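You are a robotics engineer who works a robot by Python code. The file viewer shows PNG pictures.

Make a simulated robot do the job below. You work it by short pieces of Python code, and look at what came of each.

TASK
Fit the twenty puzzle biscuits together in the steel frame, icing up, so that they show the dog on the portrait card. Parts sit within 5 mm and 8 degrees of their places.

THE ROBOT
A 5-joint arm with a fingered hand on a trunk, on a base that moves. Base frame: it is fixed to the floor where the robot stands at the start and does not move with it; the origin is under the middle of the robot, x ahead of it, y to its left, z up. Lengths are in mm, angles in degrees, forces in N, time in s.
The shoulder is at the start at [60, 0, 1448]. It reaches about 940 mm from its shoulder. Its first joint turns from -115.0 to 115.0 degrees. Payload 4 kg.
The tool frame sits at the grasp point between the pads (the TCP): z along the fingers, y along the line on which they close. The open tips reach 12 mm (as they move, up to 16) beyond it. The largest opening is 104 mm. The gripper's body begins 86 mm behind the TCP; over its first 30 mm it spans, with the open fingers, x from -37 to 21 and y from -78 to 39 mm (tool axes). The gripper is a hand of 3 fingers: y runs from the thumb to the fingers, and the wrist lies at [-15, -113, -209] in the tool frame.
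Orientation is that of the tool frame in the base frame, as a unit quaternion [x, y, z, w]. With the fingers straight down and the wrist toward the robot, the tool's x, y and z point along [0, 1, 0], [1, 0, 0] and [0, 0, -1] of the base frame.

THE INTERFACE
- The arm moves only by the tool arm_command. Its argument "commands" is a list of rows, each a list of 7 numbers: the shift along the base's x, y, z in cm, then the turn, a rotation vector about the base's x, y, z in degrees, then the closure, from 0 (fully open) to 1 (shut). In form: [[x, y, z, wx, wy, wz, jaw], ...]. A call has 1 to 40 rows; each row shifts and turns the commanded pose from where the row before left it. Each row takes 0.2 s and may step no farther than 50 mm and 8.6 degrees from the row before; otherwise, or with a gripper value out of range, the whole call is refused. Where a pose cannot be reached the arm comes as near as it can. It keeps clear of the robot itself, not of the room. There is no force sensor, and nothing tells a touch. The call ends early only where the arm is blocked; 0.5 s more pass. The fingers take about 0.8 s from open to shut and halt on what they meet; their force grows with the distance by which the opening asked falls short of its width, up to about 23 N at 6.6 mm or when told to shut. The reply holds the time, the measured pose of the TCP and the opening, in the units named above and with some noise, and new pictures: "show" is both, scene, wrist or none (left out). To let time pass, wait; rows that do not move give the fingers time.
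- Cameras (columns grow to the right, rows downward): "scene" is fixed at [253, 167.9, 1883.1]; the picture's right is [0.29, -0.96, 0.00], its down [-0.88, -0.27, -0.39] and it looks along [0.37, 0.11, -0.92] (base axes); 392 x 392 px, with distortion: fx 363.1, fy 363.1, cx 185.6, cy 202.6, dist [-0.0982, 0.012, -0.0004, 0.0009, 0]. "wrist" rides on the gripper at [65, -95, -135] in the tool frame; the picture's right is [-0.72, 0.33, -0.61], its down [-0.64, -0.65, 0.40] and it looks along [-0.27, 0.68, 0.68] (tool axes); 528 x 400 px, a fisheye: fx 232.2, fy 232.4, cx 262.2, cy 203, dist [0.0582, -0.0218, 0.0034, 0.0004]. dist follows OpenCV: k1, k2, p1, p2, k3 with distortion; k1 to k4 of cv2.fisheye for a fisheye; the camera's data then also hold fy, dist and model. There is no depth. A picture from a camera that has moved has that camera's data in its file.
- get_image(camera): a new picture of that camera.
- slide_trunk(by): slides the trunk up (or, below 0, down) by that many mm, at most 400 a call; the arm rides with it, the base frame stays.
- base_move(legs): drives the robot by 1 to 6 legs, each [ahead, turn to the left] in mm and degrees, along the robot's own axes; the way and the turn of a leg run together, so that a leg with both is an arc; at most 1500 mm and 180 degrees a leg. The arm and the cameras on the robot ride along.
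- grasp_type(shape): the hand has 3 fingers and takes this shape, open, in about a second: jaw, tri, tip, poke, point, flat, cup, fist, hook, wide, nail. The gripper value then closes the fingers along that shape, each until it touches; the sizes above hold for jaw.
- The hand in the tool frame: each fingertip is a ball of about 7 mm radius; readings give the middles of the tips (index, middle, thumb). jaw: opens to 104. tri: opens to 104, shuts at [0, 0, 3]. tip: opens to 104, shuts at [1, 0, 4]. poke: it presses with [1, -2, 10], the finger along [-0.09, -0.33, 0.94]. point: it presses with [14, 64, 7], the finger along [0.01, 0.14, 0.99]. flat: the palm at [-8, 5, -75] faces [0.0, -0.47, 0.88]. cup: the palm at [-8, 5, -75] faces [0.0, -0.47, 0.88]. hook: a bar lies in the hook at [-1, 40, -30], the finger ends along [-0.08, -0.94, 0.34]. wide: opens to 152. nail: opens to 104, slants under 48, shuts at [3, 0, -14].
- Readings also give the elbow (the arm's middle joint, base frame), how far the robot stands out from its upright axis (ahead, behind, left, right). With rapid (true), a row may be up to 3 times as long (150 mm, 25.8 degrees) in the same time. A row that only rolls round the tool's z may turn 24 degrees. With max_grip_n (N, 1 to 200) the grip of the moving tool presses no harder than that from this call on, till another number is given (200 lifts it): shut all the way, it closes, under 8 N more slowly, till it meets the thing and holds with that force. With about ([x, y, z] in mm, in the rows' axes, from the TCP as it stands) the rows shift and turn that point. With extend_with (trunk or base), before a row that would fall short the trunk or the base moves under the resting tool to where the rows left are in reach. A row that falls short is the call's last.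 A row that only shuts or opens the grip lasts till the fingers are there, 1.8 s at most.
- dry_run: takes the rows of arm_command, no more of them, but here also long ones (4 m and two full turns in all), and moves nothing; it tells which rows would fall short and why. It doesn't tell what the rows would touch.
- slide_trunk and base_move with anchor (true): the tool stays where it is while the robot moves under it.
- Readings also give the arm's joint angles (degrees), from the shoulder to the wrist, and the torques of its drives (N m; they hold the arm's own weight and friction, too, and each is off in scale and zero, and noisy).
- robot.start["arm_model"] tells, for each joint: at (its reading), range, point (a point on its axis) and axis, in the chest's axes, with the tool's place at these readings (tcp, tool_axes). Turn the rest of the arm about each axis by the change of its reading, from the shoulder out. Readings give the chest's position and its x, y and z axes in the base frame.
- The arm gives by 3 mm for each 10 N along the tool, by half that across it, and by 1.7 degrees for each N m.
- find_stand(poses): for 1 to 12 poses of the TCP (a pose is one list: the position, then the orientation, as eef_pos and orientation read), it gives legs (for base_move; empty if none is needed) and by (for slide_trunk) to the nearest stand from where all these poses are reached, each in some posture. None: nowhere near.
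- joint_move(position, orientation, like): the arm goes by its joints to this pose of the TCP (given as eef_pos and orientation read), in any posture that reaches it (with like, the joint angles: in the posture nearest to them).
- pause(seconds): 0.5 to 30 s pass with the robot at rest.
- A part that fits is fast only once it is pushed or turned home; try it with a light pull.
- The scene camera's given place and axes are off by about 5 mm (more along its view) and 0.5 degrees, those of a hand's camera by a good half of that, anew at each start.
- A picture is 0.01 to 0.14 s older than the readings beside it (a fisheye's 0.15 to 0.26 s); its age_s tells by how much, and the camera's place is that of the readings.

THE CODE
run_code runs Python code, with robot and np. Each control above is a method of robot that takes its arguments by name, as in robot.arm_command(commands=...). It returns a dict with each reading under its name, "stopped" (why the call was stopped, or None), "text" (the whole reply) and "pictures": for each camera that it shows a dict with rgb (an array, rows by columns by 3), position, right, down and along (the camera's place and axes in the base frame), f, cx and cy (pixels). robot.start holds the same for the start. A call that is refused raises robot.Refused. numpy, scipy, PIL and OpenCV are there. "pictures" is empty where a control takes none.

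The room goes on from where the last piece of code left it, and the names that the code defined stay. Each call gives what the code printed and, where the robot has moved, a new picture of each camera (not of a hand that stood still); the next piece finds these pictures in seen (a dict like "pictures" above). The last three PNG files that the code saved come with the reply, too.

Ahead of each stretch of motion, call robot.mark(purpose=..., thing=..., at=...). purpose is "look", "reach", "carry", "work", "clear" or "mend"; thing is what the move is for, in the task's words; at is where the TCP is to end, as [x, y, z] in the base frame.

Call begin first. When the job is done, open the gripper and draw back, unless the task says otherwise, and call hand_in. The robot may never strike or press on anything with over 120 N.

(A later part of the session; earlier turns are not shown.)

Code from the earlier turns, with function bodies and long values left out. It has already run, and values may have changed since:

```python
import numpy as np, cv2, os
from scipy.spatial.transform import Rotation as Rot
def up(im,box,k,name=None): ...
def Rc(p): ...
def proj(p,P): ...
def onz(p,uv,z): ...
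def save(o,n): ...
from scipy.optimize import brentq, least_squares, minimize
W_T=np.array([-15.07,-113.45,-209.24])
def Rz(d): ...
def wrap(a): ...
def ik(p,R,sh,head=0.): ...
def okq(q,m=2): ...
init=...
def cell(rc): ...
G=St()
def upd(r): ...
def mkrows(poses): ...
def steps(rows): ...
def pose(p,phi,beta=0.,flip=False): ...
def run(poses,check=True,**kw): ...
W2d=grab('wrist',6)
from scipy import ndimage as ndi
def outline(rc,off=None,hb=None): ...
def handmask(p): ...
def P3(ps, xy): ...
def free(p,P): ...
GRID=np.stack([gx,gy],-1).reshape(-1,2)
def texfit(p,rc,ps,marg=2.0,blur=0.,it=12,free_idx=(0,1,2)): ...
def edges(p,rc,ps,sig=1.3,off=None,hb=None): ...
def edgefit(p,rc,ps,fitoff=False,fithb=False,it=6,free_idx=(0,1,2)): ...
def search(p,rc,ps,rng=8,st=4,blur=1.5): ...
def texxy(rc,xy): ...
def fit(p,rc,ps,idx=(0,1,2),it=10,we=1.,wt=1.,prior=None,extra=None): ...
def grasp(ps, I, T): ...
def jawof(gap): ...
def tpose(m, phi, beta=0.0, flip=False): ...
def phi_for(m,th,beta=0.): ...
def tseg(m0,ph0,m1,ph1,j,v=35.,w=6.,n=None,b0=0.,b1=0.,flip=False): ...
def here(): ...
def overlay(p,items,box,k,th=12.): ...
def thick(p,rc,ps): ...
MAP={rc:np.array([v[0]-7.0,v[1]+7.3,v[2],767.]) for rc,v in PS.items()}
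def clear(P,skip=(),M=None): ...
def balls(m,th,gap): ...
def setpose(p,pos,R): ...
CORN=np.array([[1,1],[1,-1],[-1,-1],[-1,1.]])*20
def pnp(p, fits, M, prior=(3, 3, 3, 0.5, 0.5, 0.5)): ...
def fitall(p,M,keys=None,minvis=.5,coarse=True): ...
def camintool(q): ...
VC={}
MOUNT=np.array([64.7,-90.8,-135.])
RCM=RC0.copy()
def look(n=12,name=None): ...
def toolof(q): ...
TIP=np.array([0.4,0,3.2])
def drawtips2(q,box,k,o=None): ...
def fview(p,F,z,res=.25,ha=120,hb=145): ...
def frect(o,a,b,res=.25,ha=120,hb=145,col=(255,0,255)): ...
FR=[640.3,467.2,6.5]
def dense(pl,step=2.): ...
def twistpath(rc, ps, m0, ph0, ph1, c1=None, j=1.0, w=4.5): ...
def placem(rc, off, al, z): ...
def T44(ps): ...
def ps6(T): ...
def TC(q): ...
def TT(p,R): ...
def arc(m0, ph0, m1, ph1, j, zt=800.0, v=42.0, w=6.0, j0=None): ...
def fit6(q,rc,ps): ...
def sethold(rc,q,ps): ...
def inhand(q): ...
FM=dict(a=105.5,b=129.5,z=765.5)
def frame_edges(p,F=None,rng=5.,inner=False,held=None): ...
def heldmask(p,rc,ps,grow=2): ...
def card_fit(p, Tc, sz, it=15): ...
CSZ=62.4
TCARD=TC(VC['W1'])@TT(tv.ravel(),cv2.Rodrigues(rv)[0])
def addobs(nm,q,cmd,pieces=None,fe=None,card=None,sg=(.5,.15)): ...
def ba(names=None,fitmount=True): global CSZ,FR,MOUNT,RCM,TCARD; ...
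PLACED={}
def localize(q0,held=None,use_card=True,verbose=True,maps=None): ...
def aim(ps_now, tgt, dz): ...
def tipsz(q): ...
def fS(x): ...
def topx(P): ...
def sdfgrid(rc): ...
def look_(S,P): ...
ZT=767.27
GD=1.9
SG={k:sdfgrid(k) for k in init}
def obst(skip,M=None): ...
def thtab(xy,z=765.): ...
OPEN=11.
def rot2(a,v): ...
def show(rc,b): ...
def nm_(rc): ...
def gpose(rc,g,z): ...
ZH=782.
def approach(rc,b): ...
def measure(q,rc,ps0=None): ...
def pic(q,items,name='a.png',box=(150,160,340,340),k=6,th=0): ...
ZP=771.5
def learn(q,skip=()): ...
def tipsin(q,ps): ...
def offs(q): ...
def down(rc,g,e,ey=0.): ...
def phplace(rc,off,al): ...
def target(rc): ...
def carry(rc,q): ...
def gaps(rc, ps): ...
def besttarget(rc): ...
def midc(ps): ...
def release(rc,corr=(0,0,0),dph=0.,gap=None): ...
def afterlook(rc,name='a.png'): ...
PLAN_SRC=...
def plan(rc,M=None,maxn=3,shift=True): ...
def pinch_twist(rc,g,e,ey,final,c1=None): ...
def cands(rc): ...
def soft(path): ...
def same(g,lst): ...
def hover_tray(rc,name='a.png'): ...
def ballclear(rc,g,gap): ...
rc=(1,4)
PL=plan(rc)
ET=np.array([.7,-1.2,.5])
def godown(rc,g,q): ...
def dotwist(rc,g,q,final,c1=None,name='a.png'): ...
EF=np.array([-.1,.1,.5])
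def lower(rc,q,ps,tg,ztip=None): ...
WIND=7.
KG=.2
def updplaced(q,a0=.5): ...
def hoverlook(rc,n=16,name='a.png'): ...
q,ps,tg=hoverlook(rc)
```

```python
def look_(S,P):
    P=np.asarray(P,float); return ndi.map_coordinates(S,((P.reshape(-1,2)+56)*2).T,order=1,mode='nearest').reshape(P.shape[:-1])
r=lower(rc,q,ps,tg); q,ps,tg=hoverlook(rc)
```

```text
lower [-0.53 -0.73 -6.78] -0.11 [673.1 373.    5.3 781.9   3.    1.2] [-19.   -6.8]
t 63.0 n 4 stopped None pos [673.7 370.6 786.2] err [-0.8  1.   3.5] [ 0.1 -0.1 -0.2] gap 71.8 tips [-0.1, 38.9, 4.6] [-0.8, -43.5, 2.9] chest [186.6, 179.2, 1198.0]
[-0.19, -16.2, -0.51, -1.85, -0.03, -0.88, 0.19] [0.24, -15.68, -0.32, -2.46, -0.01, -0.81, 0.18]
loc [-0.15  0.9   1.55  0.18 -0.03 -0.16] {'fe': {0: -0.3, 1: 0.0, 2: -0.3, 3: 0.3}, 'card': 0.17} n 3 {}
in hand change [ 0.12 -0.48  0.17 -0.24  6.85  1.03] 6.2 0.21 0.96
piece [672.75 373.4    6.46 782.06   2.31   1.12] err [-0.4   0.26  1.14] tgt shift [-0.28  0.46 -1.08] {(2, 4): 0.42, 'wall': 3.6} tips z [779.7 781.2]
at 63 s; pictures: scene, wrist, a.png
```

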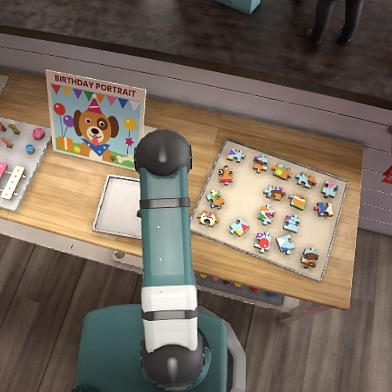

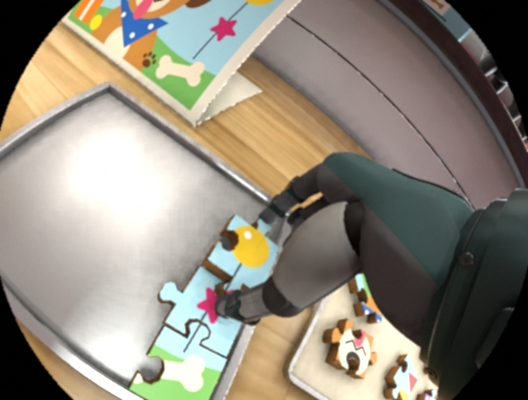

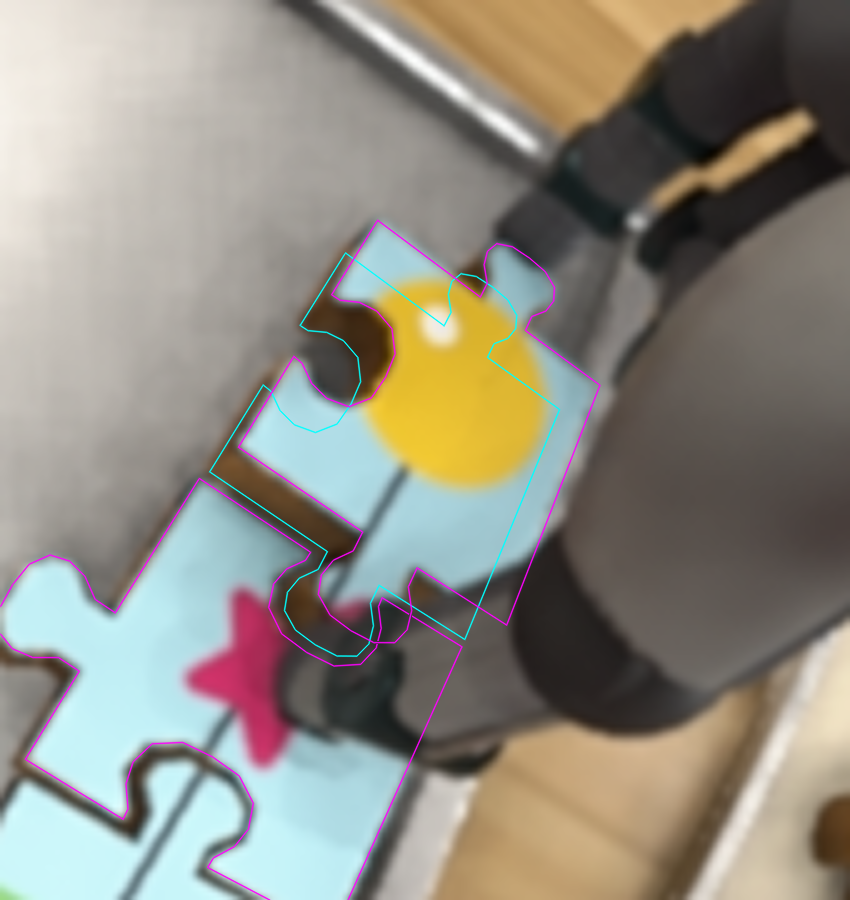

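```python
q=release(rc,(.3,.1,-.6),.5,gap=85)
```

```text
t 65.1 n 6 stopped None pos [675.  370.5 799.4] err [0.2 0.9 1.3] [ 0.  -0.   0.1] gap 86.6 tips [0.0, 48.6, 4.5] [0.0, -50.1, 2.9] chest [186.7, 179.2, 1198.0]
loc [ 0.47  1.63 -2.13  0.11 -0.01 -0.03] {'fe': {0: -0.1, 1: 0.1, 2: -0.2, 3: 0.2}, 'card': 0.12} n 4 {}
placed (1, 4) [-0.77  0.69 -0.25] {'vis': 0.95, 'tex': 5.7, 'edge': 0.27, 'ne': 122, 'sd': [0.08, 0.07, 0.22]} 6dof dz,tilt -1.1 [-0.2 -0.8] {(2, 4): 0.58, 'wall': 3.5}
at 65 s; pictures: scene, wrist, a.png
```

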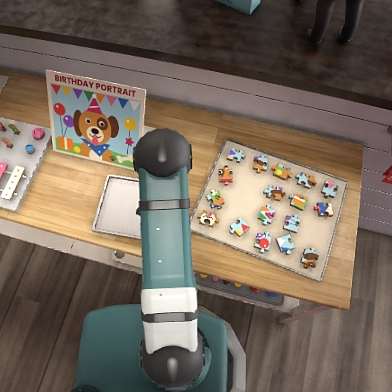

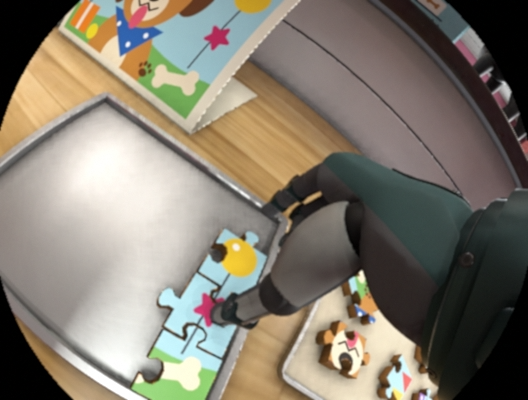

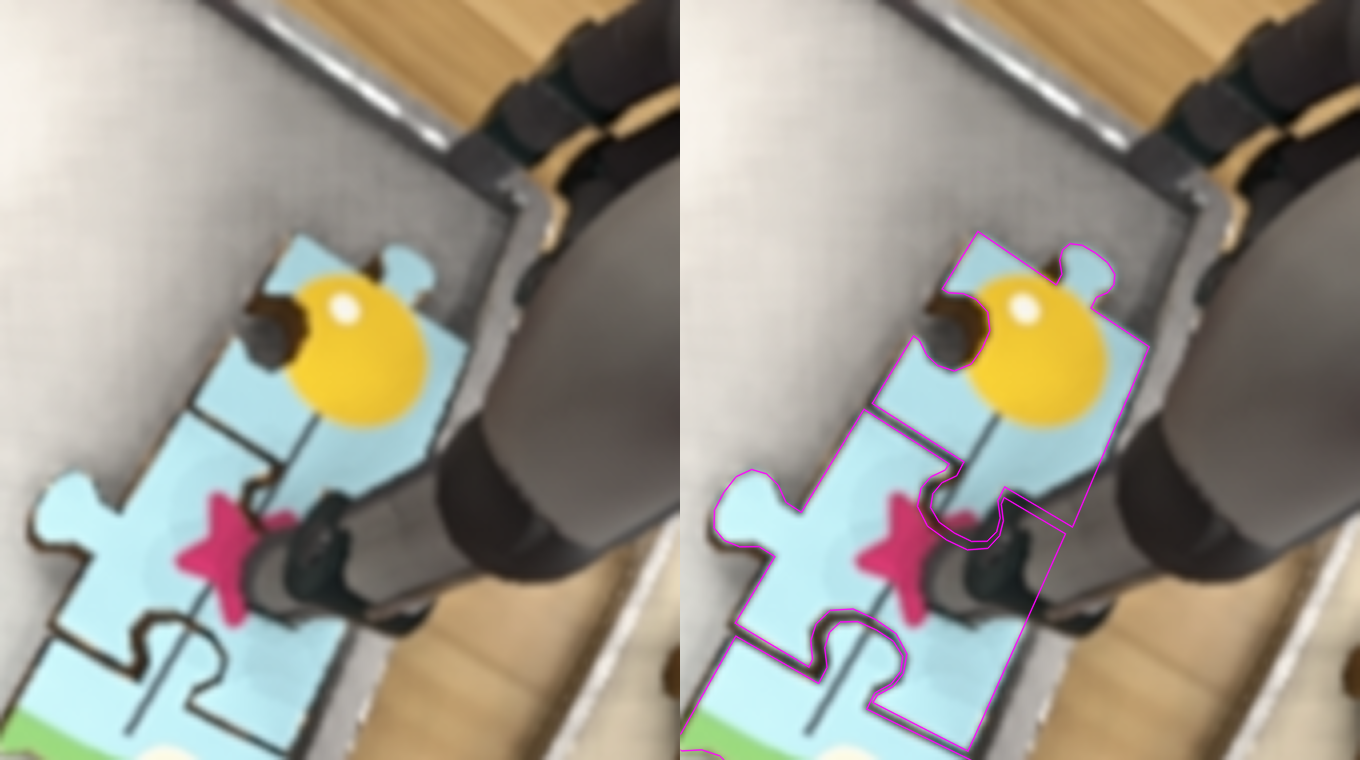

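```python
G.flip=False
def tpose(m,phi,beta=0.,flip=None):
    m=np.asarray(m,float); p=m.copy(); flip=(G.flip and m[1]>300) if flip is None else flip
    for _ in range(3): R=pose(p,phi,beta,flip)[1]; p=m-R@TIP
    return p,R
def cardclear(p,R):
    o=[]
    for c_,rad in((W_T,60),((-15,-71,-153),55),((65,-95,-135),38),((0,-45,-60),30),((0,55,-50),25),((0,58,0),10),((0,-58,0),10)):
        L=TCARD[:3,:3].T@(p+R@np.array(c_,float)-TCARD[:3,3]); o.append(np.linalg.norm([max(0,L[0]-175,-140-L[0]),max(0,abs(L[1])-175),max(0,L[2])])-rad)
    return min(o)
def thtab(xy,z=765.,flip=False):
    phs=np.arange(-44,44.1,2 if flip else 4); ths=[];okk=[]
    for ph in phs:
        p_,R_=tpose([xy[0],xy[1],z],ph,flip=flip); ths.append(np.degrees(np.arctan2(R_[1,1],R_[0,1])))
        okk.append(okq(ik(p_,R_,G.sh,G.head),4 if flip else 1) and okq(ik(p_+[0,0,25],R_,G.sh,G.head),4 if flip else 1) and cardclear(p_,R_)>25)
    return phs,np.array(ths)%360 if flip else np.array(ths),np.array(okk)
def placetab(rc,al):
    pp,tp,okp=thtab(cell(rc),780.); thP=wrap(FR[2]+al); phP=np.interp(-thP,-tp,pp,left=99,right=99); phP[np.interp(phP,pp,okp*1.)<1]=99
    pp,tp,okp=thtab(cell(rc),780.,True); o=np.argsort(tp); ph2=np.interp(thP%360,tp[o],pp[o],left=99,right=99); ph2[np.interp(ph2,pp,okp*1.)<1]=99
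    fl=(phP==99)&(ph2!=99); return np.where(fl,ph2,phP),fl
PLAN_SRC=PLAN_SRC.replace("pp,tp,okp=thtab(cell(rc),780.); thP=wrap(FR[2]+al); phP=np.interp(-thP,-tp,pp,left=99,right=99); phP[np.interp(phP,pp,okp*1.)<1]=99","phP,fl=placetab(rc,al)").replace("cf=(dd/15)**2*20","cf=fl*45+(dd/15)**2*20").replace("float(phP[g]))","float(phP[g]),bool(fl[g]))")
exec(PLAN_SRC)
def show(rc,b):
    if b is None: print(rc,None); return
    print(rc,'cost',round(b[0]),'shift',(b[1]-MAP[rc][:2]).round(),'phP',round(b[3]),'FLIP' if b[4] else '',[(g['al'],'dev',int(g['dev']),'d',round(float(g['d'])),'mg',float(g['mg']),'nh',g['nh'],'ph',g['ph0'],'tw',round(g['tw']),'cl',g['ca']) for g in b[2]])
for k in sorted(init):
    if k not in PLACED:
        pp,tp,okp=thtab(cell(k),780.,True); print('   flip ok',pp[okp].astype(int).tolist()[:1],pp[okp].astype(int).tolist()[-1:],okp.sum()); show(k,plan(k))
```

```text
flip ok [] [] 0
(0, 0) cost 186 shift [0. 0.] phP -35  [(72, 'dev', 18, 'd', -2, 'mg', 3.5, 'nh', 1, 'ph', 33, 'tw', 84, 'cl', 26.3)]
   flip ok [] [] 0
(0, 1) None
   flip ok [] [] 0
(0, 2) cost 271 shift [0. 0.] phP 29  [(276, 'dev', 9, 'd', -1, 'mg', 5.5, 'nh', 2, 'ph', -12, 'tw', -60, 'cl', 13.1), (348, 'dev', 12, 'd', 6, 'mg', 4.5, 'nh', 0, 'ph', -22, 'tw', -70, 'cl', 21.8)]
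   flip ok [-8] [8] 2
(0, 3) cost 123 shift [0. 0.] phP 15  [(358, 'dev', 7, 'd', 2, 'mg', 5.5, 'nh', 1, 'ph', -12, 'tw', -44, 'cl', 11.9)]
   flip ok [-30] [12] 15
(0, 4) cost 157 shift [0. 0.] phP 11 FLIP [(184, 'dev', 4, 'd', -8, 'mg', 5.0, 'nh', 0, 'ph', 16, 'tw', 19, 'cl', 25.4)]
   flip ok [] [] 0
(1, 0) cost 334 shift [6. 9.] phP -34  [(162, 'dev', 18, 'd', 6, 'mg', 3.5, 'nh', 1, 'ph', -3, 'tw', 42, 'cl', 9.4), (74, 'dev', 16, 'd', -1, 'mg', 7.5, 'nh', 0, 'ph', 39, 'tw', 89, 'cl', 14.0)]
   flip ok [-10] [18] 8
(1, 1) cost 257 shift [0. 0.] phP 11  [(100, 'dev', 10, 'd', 8, 'mg', 4.0, 'nh', 1, 'ph', -19, 'tw', 18, 'cl', 14.5), (14, 'dev', 14, 'd', 0, 'mg', 4.5, 'nh', 0, 'ph', 41, 'tw', 37, 'cl', 21.2)]
   flip ok [-10] [26] 12
(1, 2) cost 177 shift [0. 0.] phP 25 FLIP [(182, 'dev', 9, 'd', -2, 'mg', 4.5, 'nh', 2, 'ph', -13, 'tw', -54, 'cl', 19.7)]
   flip ok [-28] [32] 24
(1, 3) cost 209 shift [0. 0.] phP 10 FLIP [(192, 'dev', 12, 'd', -14, 'mg', 2.5, 'nh', 0, 'ph', 42, 'tw', 44, 'cl', 12.9)]
   flip ok [-28] [22] 19
(2, 0) cost 285 shift [12. -6.] phP 32  [(272, 'dev', 2, 'd', 18, 'mg', 5.0, 'nh', 0, 'ph', -20, 'tw', -70, 'cl', 11.8), (0, 'dev', 0, 'd', -13, 'mg', 4.5, 'nh', 0, 'ph', -40, 'tw', -85, 'cl', 13.4)]
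   flip ok [-32] [32] 26
(2, 1) cost 159 shift [0. 0.] phP -33  [(72, 'dev', 18, 'd', 5, 'mg', 4.5, 'nh', 0, 'ph', 2, 'tw', 45, 'cl', 15.1)]
   flip ok [-28] [40] 28
(2, 2) cost 184 shift [0. 0.] phP 31 FLIP [(180, 'dev', 0, 'd', -14, 'mg', 6.0, 'nh', 0, 'ph', 1, 'tw', -38, 'cl', 11.8)]
   flip ok [-38] [44] 35
(2, 3) cost 231 shift [0. 0.] phP 18  [(82, 'dev', 8, 'd', -12, 'mg', 7.0, 'nh', 0, 'ph', -4, 'tw', 38, 'cl', 14.7), (358, 'dev', 9, 'd', 0, 'mg', 5.0, 'nh', 2, 'ph', 37, 'tw', 26, 'cl', 19.8)]
   flip ok [-40] [34] 31
(3, 0) cost 190 shift [0. 0.] phP -32 FLIP [(256, 'dev', 14, 'd', -6, 'mg', 6.0, 'nh', 0, 'ph', 0, 'tw', 44, 'cl', 17.5)]
   flip ok [-44] [44] 38
(3, 1) cost 122 shift [0. 0.] phP 23  [(6, 'dev', 6, 'd', 1, 'mg', 4.5, 'nh', 0, 'ph', -7, 'tw', -45, 'cl', 12.6)]
   flip ok [-44] [44] 38
(3, 2) cost 168 shift [0. 0.] phP 33 FLIP [(182, 'dev', 7, 'd', 4, 'mg', 4.5, 'nh', 1, 'ph', 37, 'tw', 8, 'cl', 13.0)]
   flip ok [-44] [44] 38
(3, 3) cost 175 shift [0. 0.] phP 17 FLIP [(190, 'dev', 10, 'd', -8, 'mg', 5.5, 'nh', 0, 'ph', 39, 'tw', 30, 'cl', 12.7)]
at 65 s; pictures: none, as the robot has not moved
```

```python
RZ0=np.array([[0,-0.798675,0.601845],[1,0,0],[0,0.601845,0.798675]])
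def cardclear(p,R):
    o=[]
    for c_,rad in((W_T,60),((-15,-71,-153),55),((65,-95,-135),38),((0,-45,-60),22),((0,50,-50),12),((0,42,0),-8),((0,-42,0),-8)):
        L=TCARD[:3,:3].T@(p+R@np.array(c_,float)-TCARD[:3,3]); o.append(np.linalg.norm([max(0,L[0]-175,-140-L[0]),max(0,abs(L[1])-175),max(0,L[2])])-rad)
    return min(o)
def jpose(m,pit,q7):
    Rl=Rot.from_euler('y',pit,degrees=True).as_matrix()@Rz(q7)@RZ0; w=Rl@(W_T-TIP); d=m[:2]-G.sh[:2]
    az=np.degrees(np.arctan2(d[1],d[0])+np.arcsin(w[1]/np.linalg.norm(d))); R=Rz(az)@Rl; return m-R@TIP,R
def pitroll(p,R):
    q_=ik(p,R,G.sh,G.head); return q_[1]+q_[3]+q_[5],q_[6]
def fliparc(P0,P1,j,zt=838.,v=42.,w=7.6):
    from math import comb
    m0=P0[0]+P0[1]@TIP; m1=P1[0]+P1[1]@TIP; a0=np.array(pitroll(*P0)); a1=np.array(pitroll(*P1)); t=np.linspace(0,1,300)
    zc=zt+(zt-(m0[2]+m1[2])/2)*.1; Pc=np.array([m0,[*m0[:2],zc],[*m0[:2],zc],[*m1[:2],zc],[*m1[:2],zc],m1])
    Bz=np.array([comb(5,i)*t**i*(1-t)**(5-i) for i in range(6)]).T; C_=Bz@Pc; s_=Bz@np.array([0,0,.1,.9,1,1.])
    Ps=[jpose(c,*(a0+(a1-a0)*x)) for c,x in zip(C_,s_)]
    da=np.degrees([Rot.from_matrix(b[1]@a[1].T).magnitude() for a,b in zip(Ps,Ps[1:])]); dl=np.linalg.norm(np.diff(C_,axis=0),axis=1); dend=np.minimum(np.linalg.norm(C_[1:]-m0,axis=1),np.linalg.norm(C_[1:]-m1,axis=1))
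    cum=np.r_[0,np.cumsum(np.maximum(dl/np.minimum(v,9+dend*.7),da/np.minimum(w,2.5+np.minimum(s_,1-s_)[1:]*90)))]; n=int(np.ceil(cum[-1])); out=[]
    for k in range(1,n+1):
        tt=np.interp(k/n*cum[-1],cum,t); out.append((*jpose(np.array([np.interp(tt,t,C_[:,i]) for i in range(3)]),*(a0+(a1-a0)*np.interp(tt,t,s_))),j))
    out[-1]=(*P1,j); return out
def pathcheck(path,rc=None,Tr=None):
    low=[]
    for p_,R_,j in path:
        pts=[p_+R_@np.array(c_,float)-[0,0,8] for c_ in((0,(1-j)*52+7 if j<1 else 42,4),(0,-((1-j)*52+7) if j<1 else -42,3))]
        if rc is not None: T=TT(p_,R_)@Tr; pts+=list(outline(rc)@T[:3,:2].T+(T@[0,0,-12,1])[:3])
        low.append(np.array(pts)[:,2].min())
    print('rows',len(path),steps(mkrows(path)),'card',round(min(cardclear(p_,R_) for p_,R_,_ in path)),'lowest',np.round(low).astype(int).tolist()); return np.array(low)
def runlong(path,**kw):
    return run(path,**kw) if len(path)<=40 else (run(path[:len(path)-12],**kw),run(path[len(path)-12:]))[1]
def approach(rc,b):
    g=b[2][0]; m,ph,gap=gpose(rc,g,ZH); h=here(); j=jawof(gap+OPEN); m=m-ET*[1,1,0]
    if abs(j-G.jaw)*104.3<3.2: j=G.jaw
    robot.mark(purpose='reach',thing=nm_(rc),at=tpose([m[0],m[1],ZT-GD],ph)[0].round().tolist())
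    if G.flip:
        G.flip=False; path=soft(fliparc((G.p,G.R),tpose(m,ph),j)); assert pathcheck(path).min()>772.5; return path
    return soft(arc(h[0],h[2],m,ph,j,zt=805))
def carry(rc,q,flip=False):
    sethold(rc,q,MAP[rc].copy()); h=here(); psc=ps6(TC(setpose(q,G.p+G.R@MOUNT,G.R@RCM))@G.hold['TCP'])
    Tr=np.linalg.inv(TT(G.p,G.R))@T44(psc); tg=besttarget(rc); al=wrap(h[1]-psc[2]); off=rot2(-psc[2],h[0][:2]-psc[:2]); mP,ph=phplace(rc,off,al)
    sp=np.clip(G.tw[1]-G.tw[0],-WIND,WIND)+KG*G.tw[2]; Trs=TT(TIP,np.eye(3))@TT(np.zeros(3),Rot.from_euler('y',sp,degrees=True).as_matrix())@TT(-TIP,np.eye(3))@Tr
    def f(x):
        p6=ps6(TT(*tpose(x[:3],x[3],flip=flip))@Trs); return np.r_[midc(p6)[:2]+EF[:2]-tg[:2],wrap(p6[2]-tg[2]),p6[3]+EF[2]-(ZP+17)]
    x=least_squares(f,np.r_[mP,ph]).x; print('expected',ps6(TT(*tpose(x[:3],x[3],flip=flip))@Trs).round(1),'spring',round(sp,1))
    path=soft(fliparc((G.p,G.R),tpose(x[:3],x[3],flip=True),1.) if flip else arc(h[0],h[2],x[:3],x[3],1.,zt=812)); low=pathcheck(path,rc,Trs)
    assert low[3:].min()>773
    robot.mark(purpose='carry',thing=nm_(rc),at=(path[-1][0]-[0,0,6]).round().tolist()); r=runlong(path); MAP.pop(rc); G.flip=flip; return r
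rc=(0,4); PL=plan(rc); show(rc,PL); g=PL[2][0]
mP,php=phplace(rc,(g['I']+g['T'])/2,g['al']); P0=tpose([*MAP[rc][:2],765.4],3.,flip=False); test=fliparc(P0,tpose(mP+[0,0,5],php,flip=True),1.)
sv=(G.p,G.R); G.p,G.R=P0; pathcheck(test); G.p,G.R=sv; print(np.round([ik(p_,R_,G.sh,G.head) for p_,R_,_ in test[::4]]))
r=runlong(approach(rc,PL)); q,ch=hover_tray(rc)
if rc not in ch: q=godown(rc,g,q)
```

```text
(0, 4) cost 157 shift [0. 0.] phP 11 FLIP [(184, 'dev', 4, 'd', -8, 'mg', 5.0, 'nh', 0, 'ph', 16, 'tw', 19, 'cl', 25.4)]
rows 35 (np.float64(18.9), np.float64(7.5)) card 26 lowest [770, 788, 798, 804, 808, 810, 811, 811, 811, 810, 810, 809, 808, 808, 807, 807, 806, 806, 806, 806, 806, 807, 807, 808, 809, 810, 811, 812, 812, 812, 811, 808, 802, 790, 778]
[[  45.   59.    0.  119.    0.  -35.    5.]
 [  39.   49.    0.  121.    0.  -20.  -11.]
 [  31.   47.    0.  117.    0.   -5.  -32.]
 [  22.   48.    0.  112.    0.    9.  -52.]
 [  14.   50.    0.  106.    0.   22.  -72.]
 [   6.   54.    0.   98.    0.   35.  -92.]
 [  -1.   59.    0.   88.    0.   50. -114.]
 [  -7.   66.    0.   74.    0.   67. -136.]
 [ -11.   80.    0.   52.    0.   86. -158.]]
t 68.3 n 15 stopped None pos [646.7 -39.7 787.6] err [-1.7  1.6  2.6] [-0.2  0.   0. ] gap 56.8 tips [-0.3, 35.3, 4.6] [-0.8, -37.1, 3.0] chest [186.7, 179.1, 1198.0]
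loc [-1.14 -0.32  1.26 -0.15  0.03 -0.04] {} n 7 {}
(0, 4) moved [0.15 0.41 0.21] {'vis': 0.98, 'tex': 4.3, 'edge': 0.29, 'ne': 110, 'sd': [0.07, 0.08, 0.22]} tex-edge [-0.36  0.19  0.45] off {('h', 0, 3): (2.4, 3.5, 7.6), ('v', 0, 4): (-2.4, -2.34, 21.8)}
ball clearance [33.9 26.1]
t 69.5 n 4 stopped None pos [648.8 -40.1 770. ] err [-0.1  1.   1.6] [-0.2  0.1  0.2] gap 56.8 tips [-0.3, 35.3, 4.6] [-0.8, -37.1, 3.0] chest [186.7, 179.1, 1198.0]
[0.09, -16.24, -0.84, -2.25, -0.02, -0.86, 0.15]
loc [-0.4  -1.72  1.56 -0.15 -0.01 -0.12] {} n 7 {}
tips [[-35.5, 8.9, -1.8], [36.7, 14.7, -0.5]] plan [-30.1   7.9] [30.  12.1]
at 70 s; pictures: scene, wrist, a.png, b.png
```

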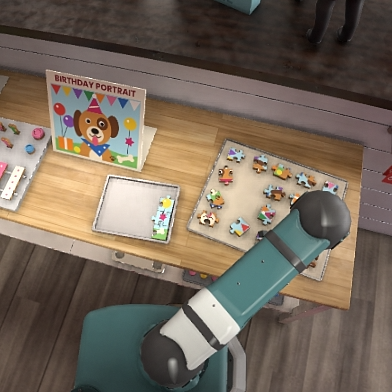

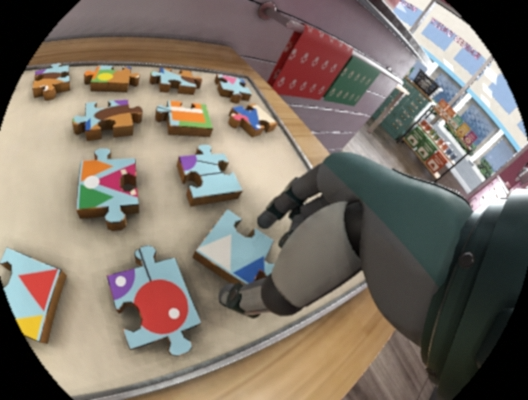

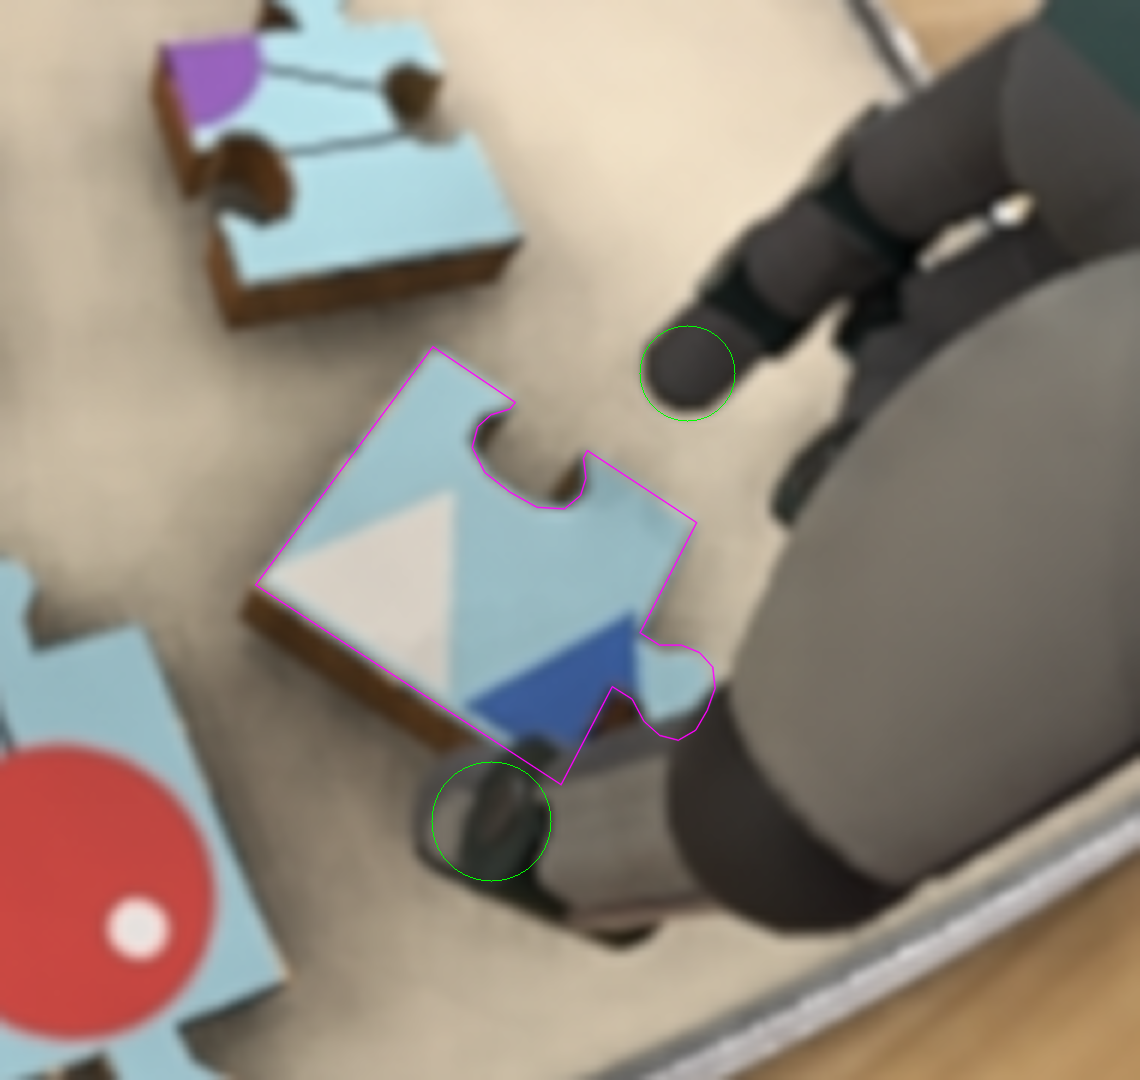

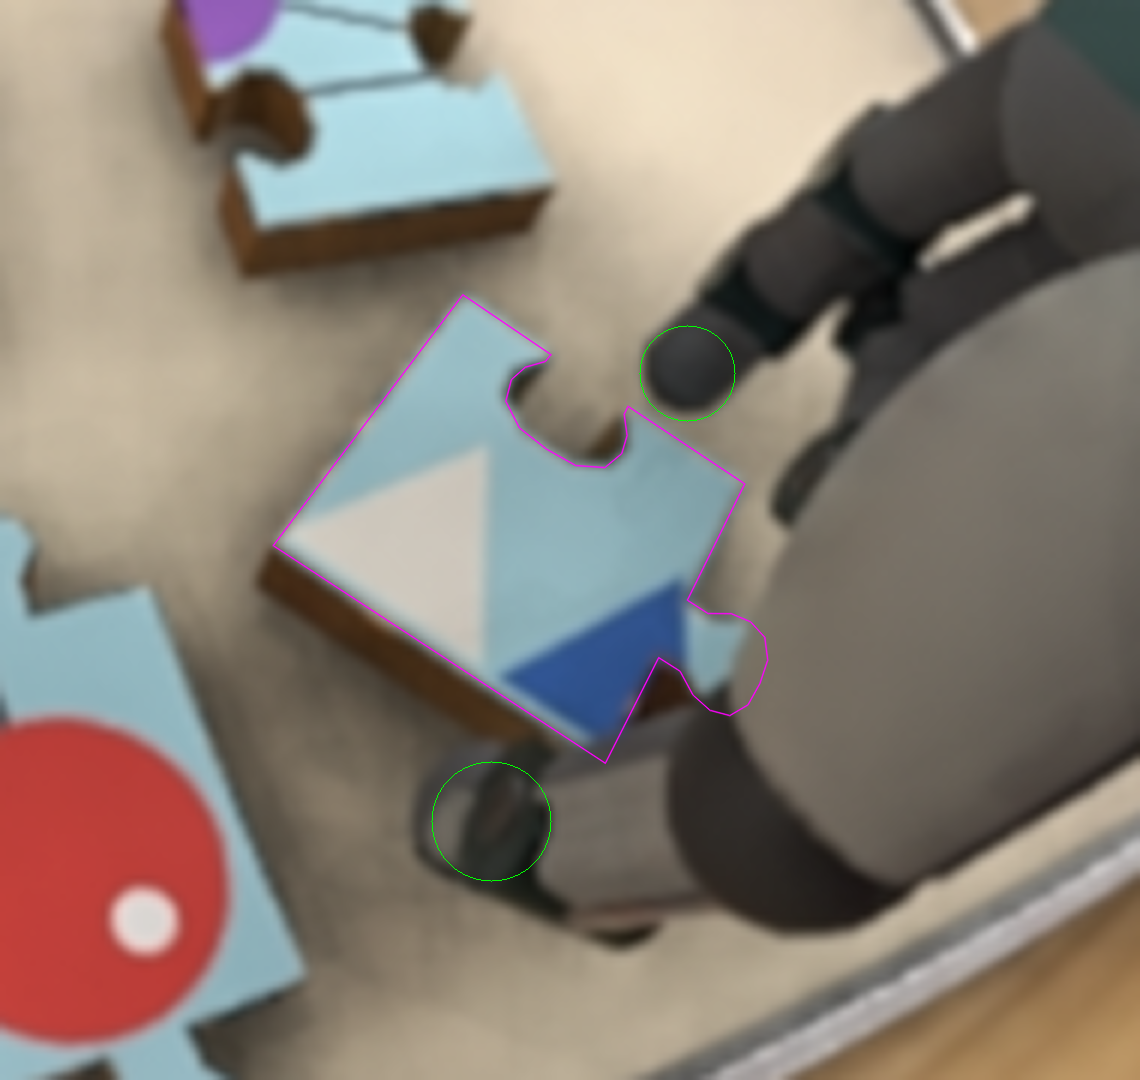

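```python
q=dotwist(rc,g,q,True)
```

```text
twist 15.1 -> 3.0 rows 4 clear (13.2, (1, 0)) (28.4, (2, 0))
t 71.0 n 2 stopped None pos [649.2 -39.6 769.6] err [-0.4  0.8  1.3] [-0.2 -0.1  0. ] gap 43.4 tips [0.2, 27.2, 4.7] [-0.3, -31.1, 3.1] chest [186.7, 179.1, 1198.0]
t 72.2 n 5 stopped None pos [652.9 -42.7 770.3] err [ 0.7 -0.5  1.9] [-0.  -0.2 -0.2] gap 43.8 tips [0.2, 27.2, 4.7] [-0.3, -31.1, 3.1] chest [186.7, 179.1, 1198.0]
loc [-0.84 -2.14  0.76  0.37 -0.39 -1.23] {} n 7 {}
(0, 4) moved [-1.53 -0.6  -0.49] {'vis': 0.93, 'tex': 6.3, 'edge': 0.28, 'ne': 63, 'sd': [0.09, 0.1, 0.3]} tex-edge [-0.54  0.52 -0.5 ] off {('h', 0, 3): (2.4, 2.18, 1.5), ('v', 0, 4): (-2.4, -2.06, 6.4)}
tips [[-28.0, 7.6, -2.7], [30.1, 11.7, -1.2]] 6dof [ 0.1 -0.1 -0.1  0.2 -2.4  0.6]
at 72 s; pictures: scene, wrist, a.png
```

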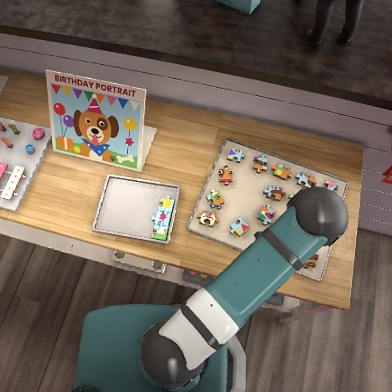

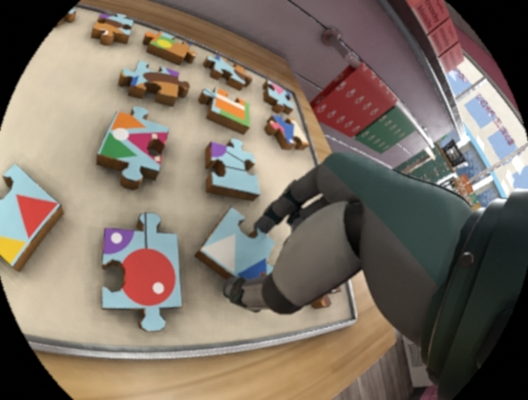

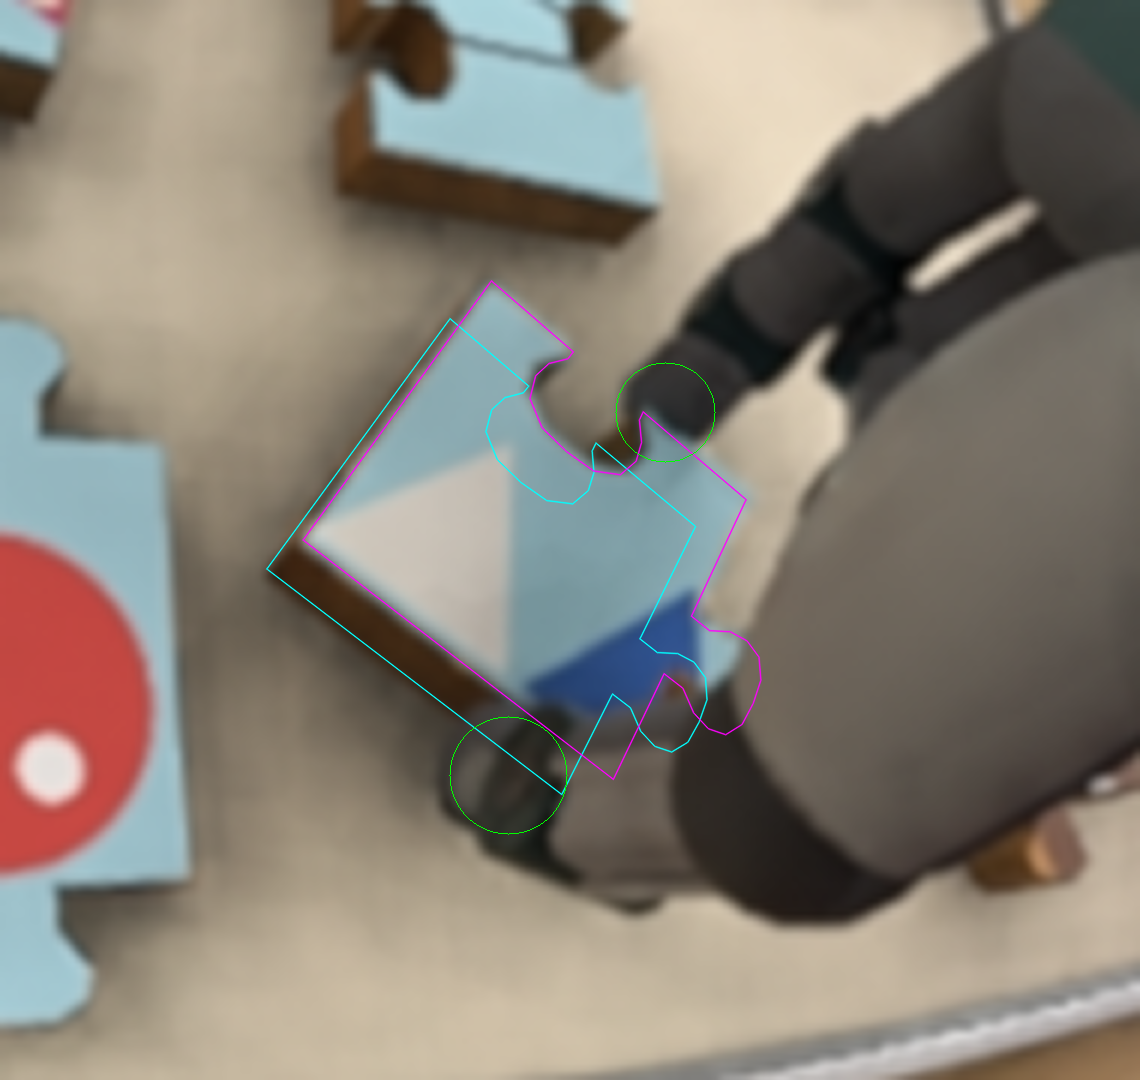

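```python
r=carry(rc,q,PL[4]); q,ps,tg=hoverlook(rc); print(G.tw,r['joint angles'])
```

```text
expected [720.7 378.7   6.  788.   -0.4  -0.2] spring -8.6
rows 37 (np.float64(18.9), np.float64(7.5)) card 25 lowest [763, 780, 790, 796, 800, 802, 803, 804, 805, 805, 806, 806, 807, 808, 807, 807, 806, 806, 806, 806, 806, 807, 807, 808, 809, 810, 811, 812, 812, 812, 811, 807, 800, 788, 779, 776, 776]
t 80.1 n 37 stopped None pos [718.6 389.3 792.1] err [-0.1  0.6  2.4] [-0.1 -0.   0. ] gap 42.9 tips [0.2, 27.2, 4.7] [-0.3, -31.1, 3.1] chest [186.7, 179.3, 1198.0]
loc [-0.15  1.63  1.3  -0.   -0.01 -0.14] {'fe': {0: 0.5, 2: -1.0, 3: -0.0}} n 4 {}
in hand change [ 0.89 -0.65  0.25 -0.39  9.88 -0.41] 5.6 0.24 0.93
piece [721.48 380.01   6.18 790.37   1.07  -0.93] err [0.97 1.45 0.2 ] tgt shift [-0.27  0.31 -0.42] {(1, 4): -0.4, 'wall': 1.9} tips z [786.5 787.9]
(15.057856477749546, 3.012016930307123, np.float64(-7.758298465297088)) [-11.9, 84.8, 0.0, 45.0, 0.0, 88.9, -159.8]
at 80 s; pictures: scene, wrist, a.png
```

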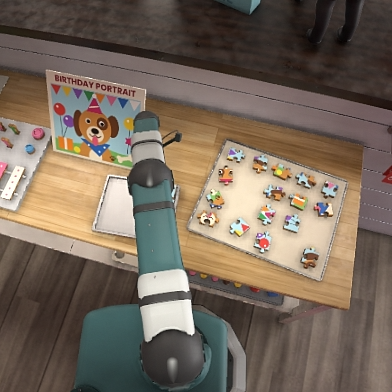

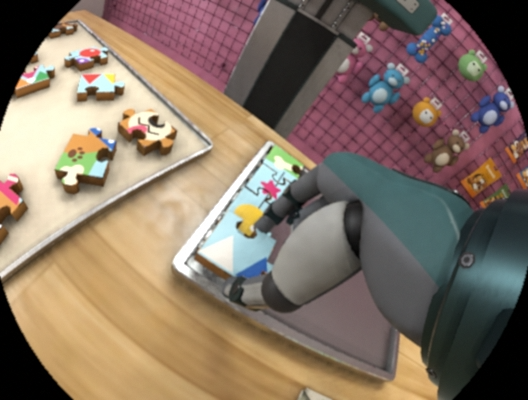

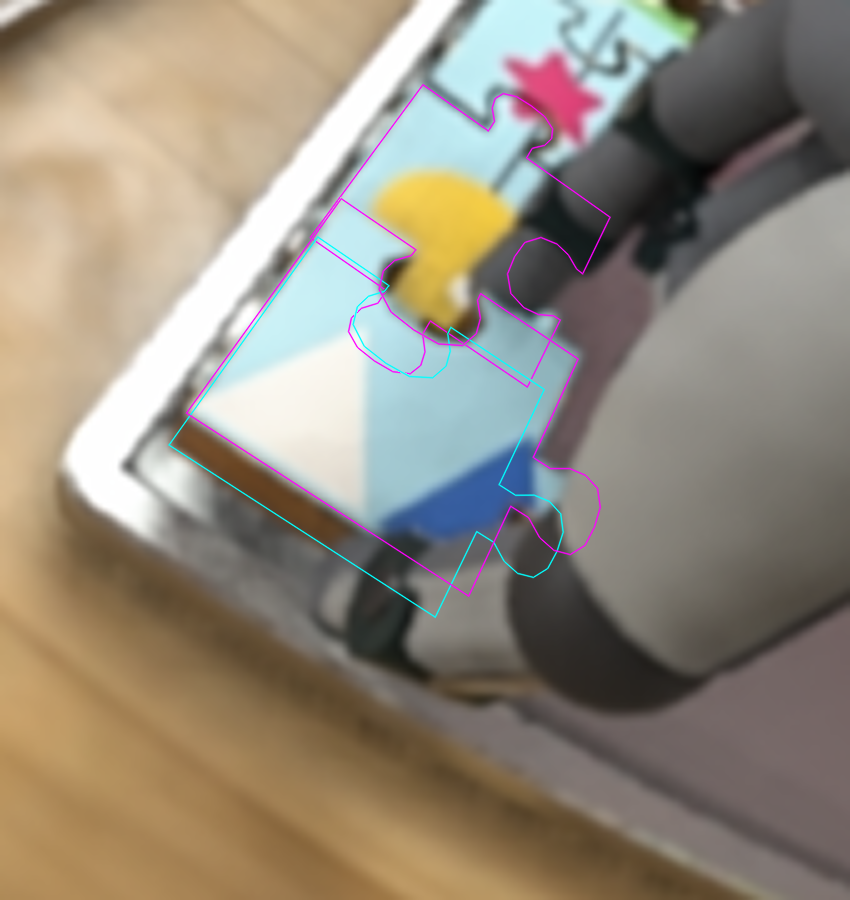

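```python
MASKS={}
def sep(p): t=p['rd']['fingertips']; return round(t[0][1]-t[2][1],1)
def addmask(p):
    m=handmask(p)>0; MASKS[sep(p)]=m
for nm in ('W3','W5','W6','W7'): addmask(VC[nm])
addmask(W2d); addmask(G.hold['q'])
_hm=handmask
def handmask(p):
    if 'hm' in p: return p['hm']
    if p['model']=='fisheye' and p.get('flip'):
        s_=sep(p); ks=sorted(MASKS,key=lambda k:abs(k-s_)); m=MASKS[ks[0]].copy()
        if abs(ks[0]-s_)>2.5:
            o=[k for k in ks if (k-s_)*(ks[0]-s_)<0]; m|=MASKS[o[0]] if o else ndi.binary_dilation(m,iterations=3)
        p['hm']=m.astype(np.float32); return p['hm']
    return _hm(p)
_look=look
def look(n=12,name=None):
    q=_look(n,name); q['flip']=G.flip
    if not G.flip and G.p[1]<280: addmask(q)
    return q
def localize(q0,held=None,use_card=True,verbose=True,maps=None):
    q=q0; handmask(q0); hm=heldmask(q,*held) if held else None; M=dict(MAP if maps is None else maps); cf=None
    if held: M.pop(held[0],None)
    for rep in range(2):
        L=[]
        for k,v in M.items():
            if np.linalg.norm(v[:2]-q['position'][:2])>290: continue
            Pq=P3(v,GRID[::37]*.6); vis=free(q,Pq)&(hm(Pq) if hm else True)
            if vis.mean()<(.35 if k in PLACED else .6): continue
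            ps_=texfit(q,k,v,3,1.5,8)[0] if (rep==0 and k not in PLACED) else v
            c=fit(q,k,ps_,extra=hm,we=.5 if k in PLACED else 1.,it=9,prior=(4,4,6))
            if c[1] is None or c[2]['tex']>14 or np.linalg.norm(c[0][:2]-v[:2])>6: continue
            far=1.6 if (k not in PLACED and G.p[1]>300) else 1.
            L.append((k,proj(q,P3(c[0],CORN)),np.linalg.cholesky(np.linalg.inv(np.linalg.inv(c[1][:3,:3])*1.5+np.diag([.3*far,.3*far,.5*far])**2)).T,c[2]))
        near=np.linalg.norm(q['position'][:2]-FR[:2])<330
        fe=frame_edges(q,held=hm) if near else []
        if use_card and near and rep==0 and not q0.get('flip'): cf=card_fit(q,TCARD,CSZ)
        tp=q0['position']-Rc(q0)@RCM.T@MOUNT
        def mk(x):
            dR=Rot.from_rotvec(np.radians(x[3:])).as_matrix(); return setpose(q0,tp+x[:3]+dR@(q0['position']-tp),dR@Rc(q0))
        def back(q,k,uv):
            P=onz(q,uv,M[k][3])[:,:2]; c=P.mean(0); d=P-c; e=np.r_[c,np.degrees(np.arctan2((CORN[:,0]*d[:,1]-CORN[:,1]*d[:,0]).sum(),(CORN*d).sum()))]; e[2]=M[k][2]+wrap(e[2]-M[k][2]); return e
        def f(x,det=False):
            q=mk(x); out=[x/np.array([1.5,1.5,1.2,.3,.3,.4])]; D={}
            for k,uv,Wt,_ in L: out.append(Wt@(back(q,k,uv)-M[k][:3]))
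            if fe:
                P=(onz(q,[e[3] for e in fe],FM['z'])[:,:2]-np.array(FR[:2]))@Rz(FR[2])[:2,:2]; si=np.array([e[0] for e in fe])
                e=(P*np.array([(1,0),(0,1),(-1,0),(0,-1)])[si]).sum(1)-np.where(si%2==0,FM['a'],FM['b']); out.append(e*np.array([e_[4] for e_ in fe])/(2.5 if q0.get('flip') else 1.3))
                D['fe']={s_:round(float(np.median(e[si==s_])),1) for s_ in range(4) if (si==s_).any()}
            if cf and cf[2]<9:
                c=cf[0]; e=proj(q,np.c_[(2-c[:,1])*CSZ,(2.5-c[:,0])*CSZ]@TCARD[:3,:2].T+TCARD[:3,3])-cf[1]; out.append(e.ravel()/.3); D['card']=round(float(np.sqrt((e**2).mean())),2)
            return D if det else np.concatenate(out)
        s_=least_squares(f,np.zeros(6),loss='soft_l1',f_scale=1.2); q=mk(s_.x)
        if np.abs(s_.x[:3]).max()<.8 and rep==0: break
    q['seen']={k:np.r_[back(q,k,uv),M[k][3]] for k,uv,_,_ in L}; q['vis']={k:i['vis'] for k,_,_,i in L}; q['dx']=s_.x; q['fe']=fe; q['cf']=cf; q['L']=L
    if verbose:
        adj=lambda k: held and k in PLACED and abs(k[0]-held[0][0])+abs(k[1]-held[0][1])==1
        print('loc',s_.x.round(2),f(s_.x,True),'n',len(L),{k:(*(v-M[k])[:3].round(1).tolist(),q['vis'][k]) for k,v in q['seen'].items() if adj(k) or np.abs((v-M[k])[:3]*[1,1,.5]).max()>.6})
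    return q
print(sorted(MASKS)); q,ps,tg=hoverlook(rc)
o=q['avg'].copy(); o[q['hm']>0]=o[q['hm']>0]*.5+[120,0,0]; save(overlay(dict(q,avg=o),list(q['seen'].items()),(0,60,400,400),3,0),'b.png')
```

```text
[56.4, 58.3, 59.5, 73.1, 78.7, 92.8]
loc [-0.58  1.95  1.22 -0.09 -0.11  0.  ] {'fe': {0: 0.5, 2: -1.2, 3: -0.3}} n 5 {(1, 4): (0.0, -0.2, -0.3, 0.47)}
in hand change [ 0.59 -0.45  0.09 -1.    9.63 -0.1 ] 5.6 0.23 0.93
piece [720.77 380.39   6.14 789.67   0.69  -0.75] err [0.23 1.78 0.16] tgt shift [-0.27  0.31 -0.42] {(1, 4): -0.36, 'wall': 2.6} tips z [786.4 787.9]
at 80 s; pictures: a.png, b.png
```

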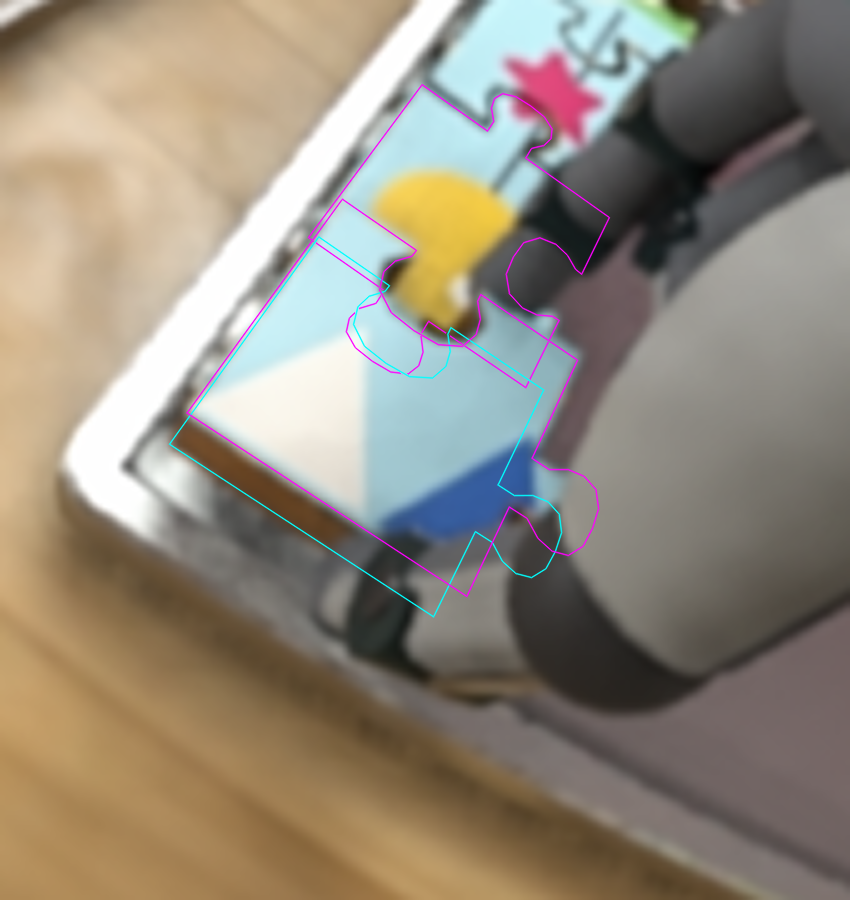

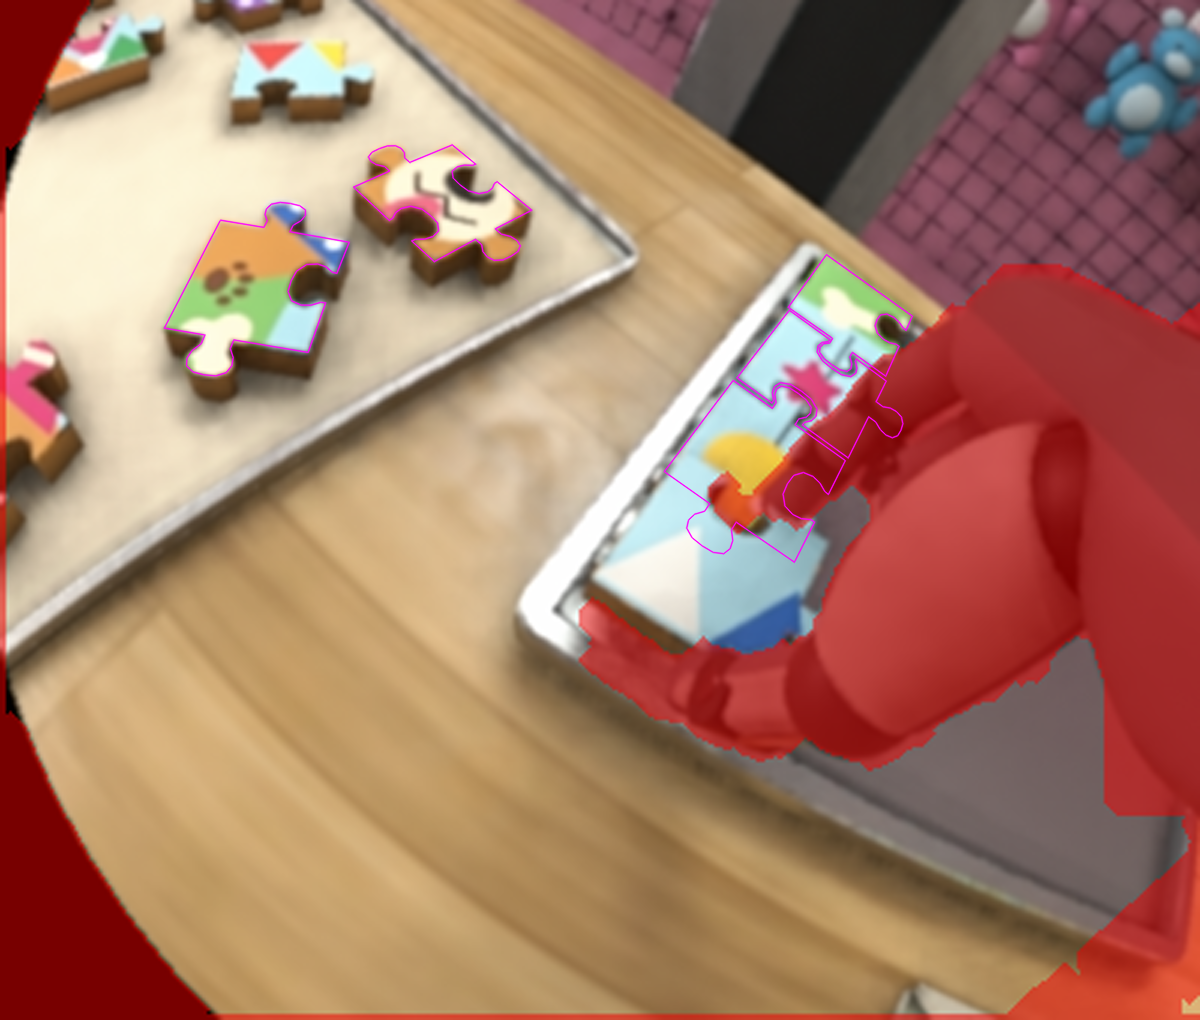

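```python
def near(rc,q,ps,tg,keep=.6):
    e,ey=offs(q); d=(e-EF)*[1-keep,1-keep,.7]; psa=ps-np.r_[d[:2],0,d[2],0,0]; dz=min(0,ZP+12+1.5+np.hypot(*ps[4:])*.55-psa[3])
    m,ph,pe=aim(psa,tg,dz); h=here(); print('near',(m-h[0]).round(2),round(ph-h[2],2))
    return run([(*tpose(m-[0,0,dz*.2],ph),1.),(*tpose(m,ph),1.)])
r=near(rc,q,ps,tg); q,ps,tg=hoverlook(rc)
```

```text
near [-0.4  -1.03 -3.61] 0.07
t 80.8 n 2 stopped None pos [717.5 388.  788.4] err [-0.8  0.3  2.3] [-0.   0.1  0.2] gap 42.9 tips [0.2, 27.2, 4.7] [-0.3, -31.1, 3.1] chest [186.7, 179.3, 1198.0]
loc [ 0.2   2.03  1.76 -0.02 -0.04  0.14] {'fe': {0: 0.3, 2: -1.0, 3: -0.2}} n 5 {(1, 4): (0.0, -0.3, -0.4, 0.49)}
in hand change [ 0.95 -0.66  0.04 -0.52  9.46 -0.17] 5.4 0.26 0.93
piece [721.52 379.36   6.07 787.12   0.54  -0.78] err [0.99 0.72 0.09] tgt shift [-0.27  0.31 -0.42] {(1, 4): 0.21, 'wall': 1.9} tips z [783.3 784.8]
at 81 s; pictures: scene, wrist, a.png
```

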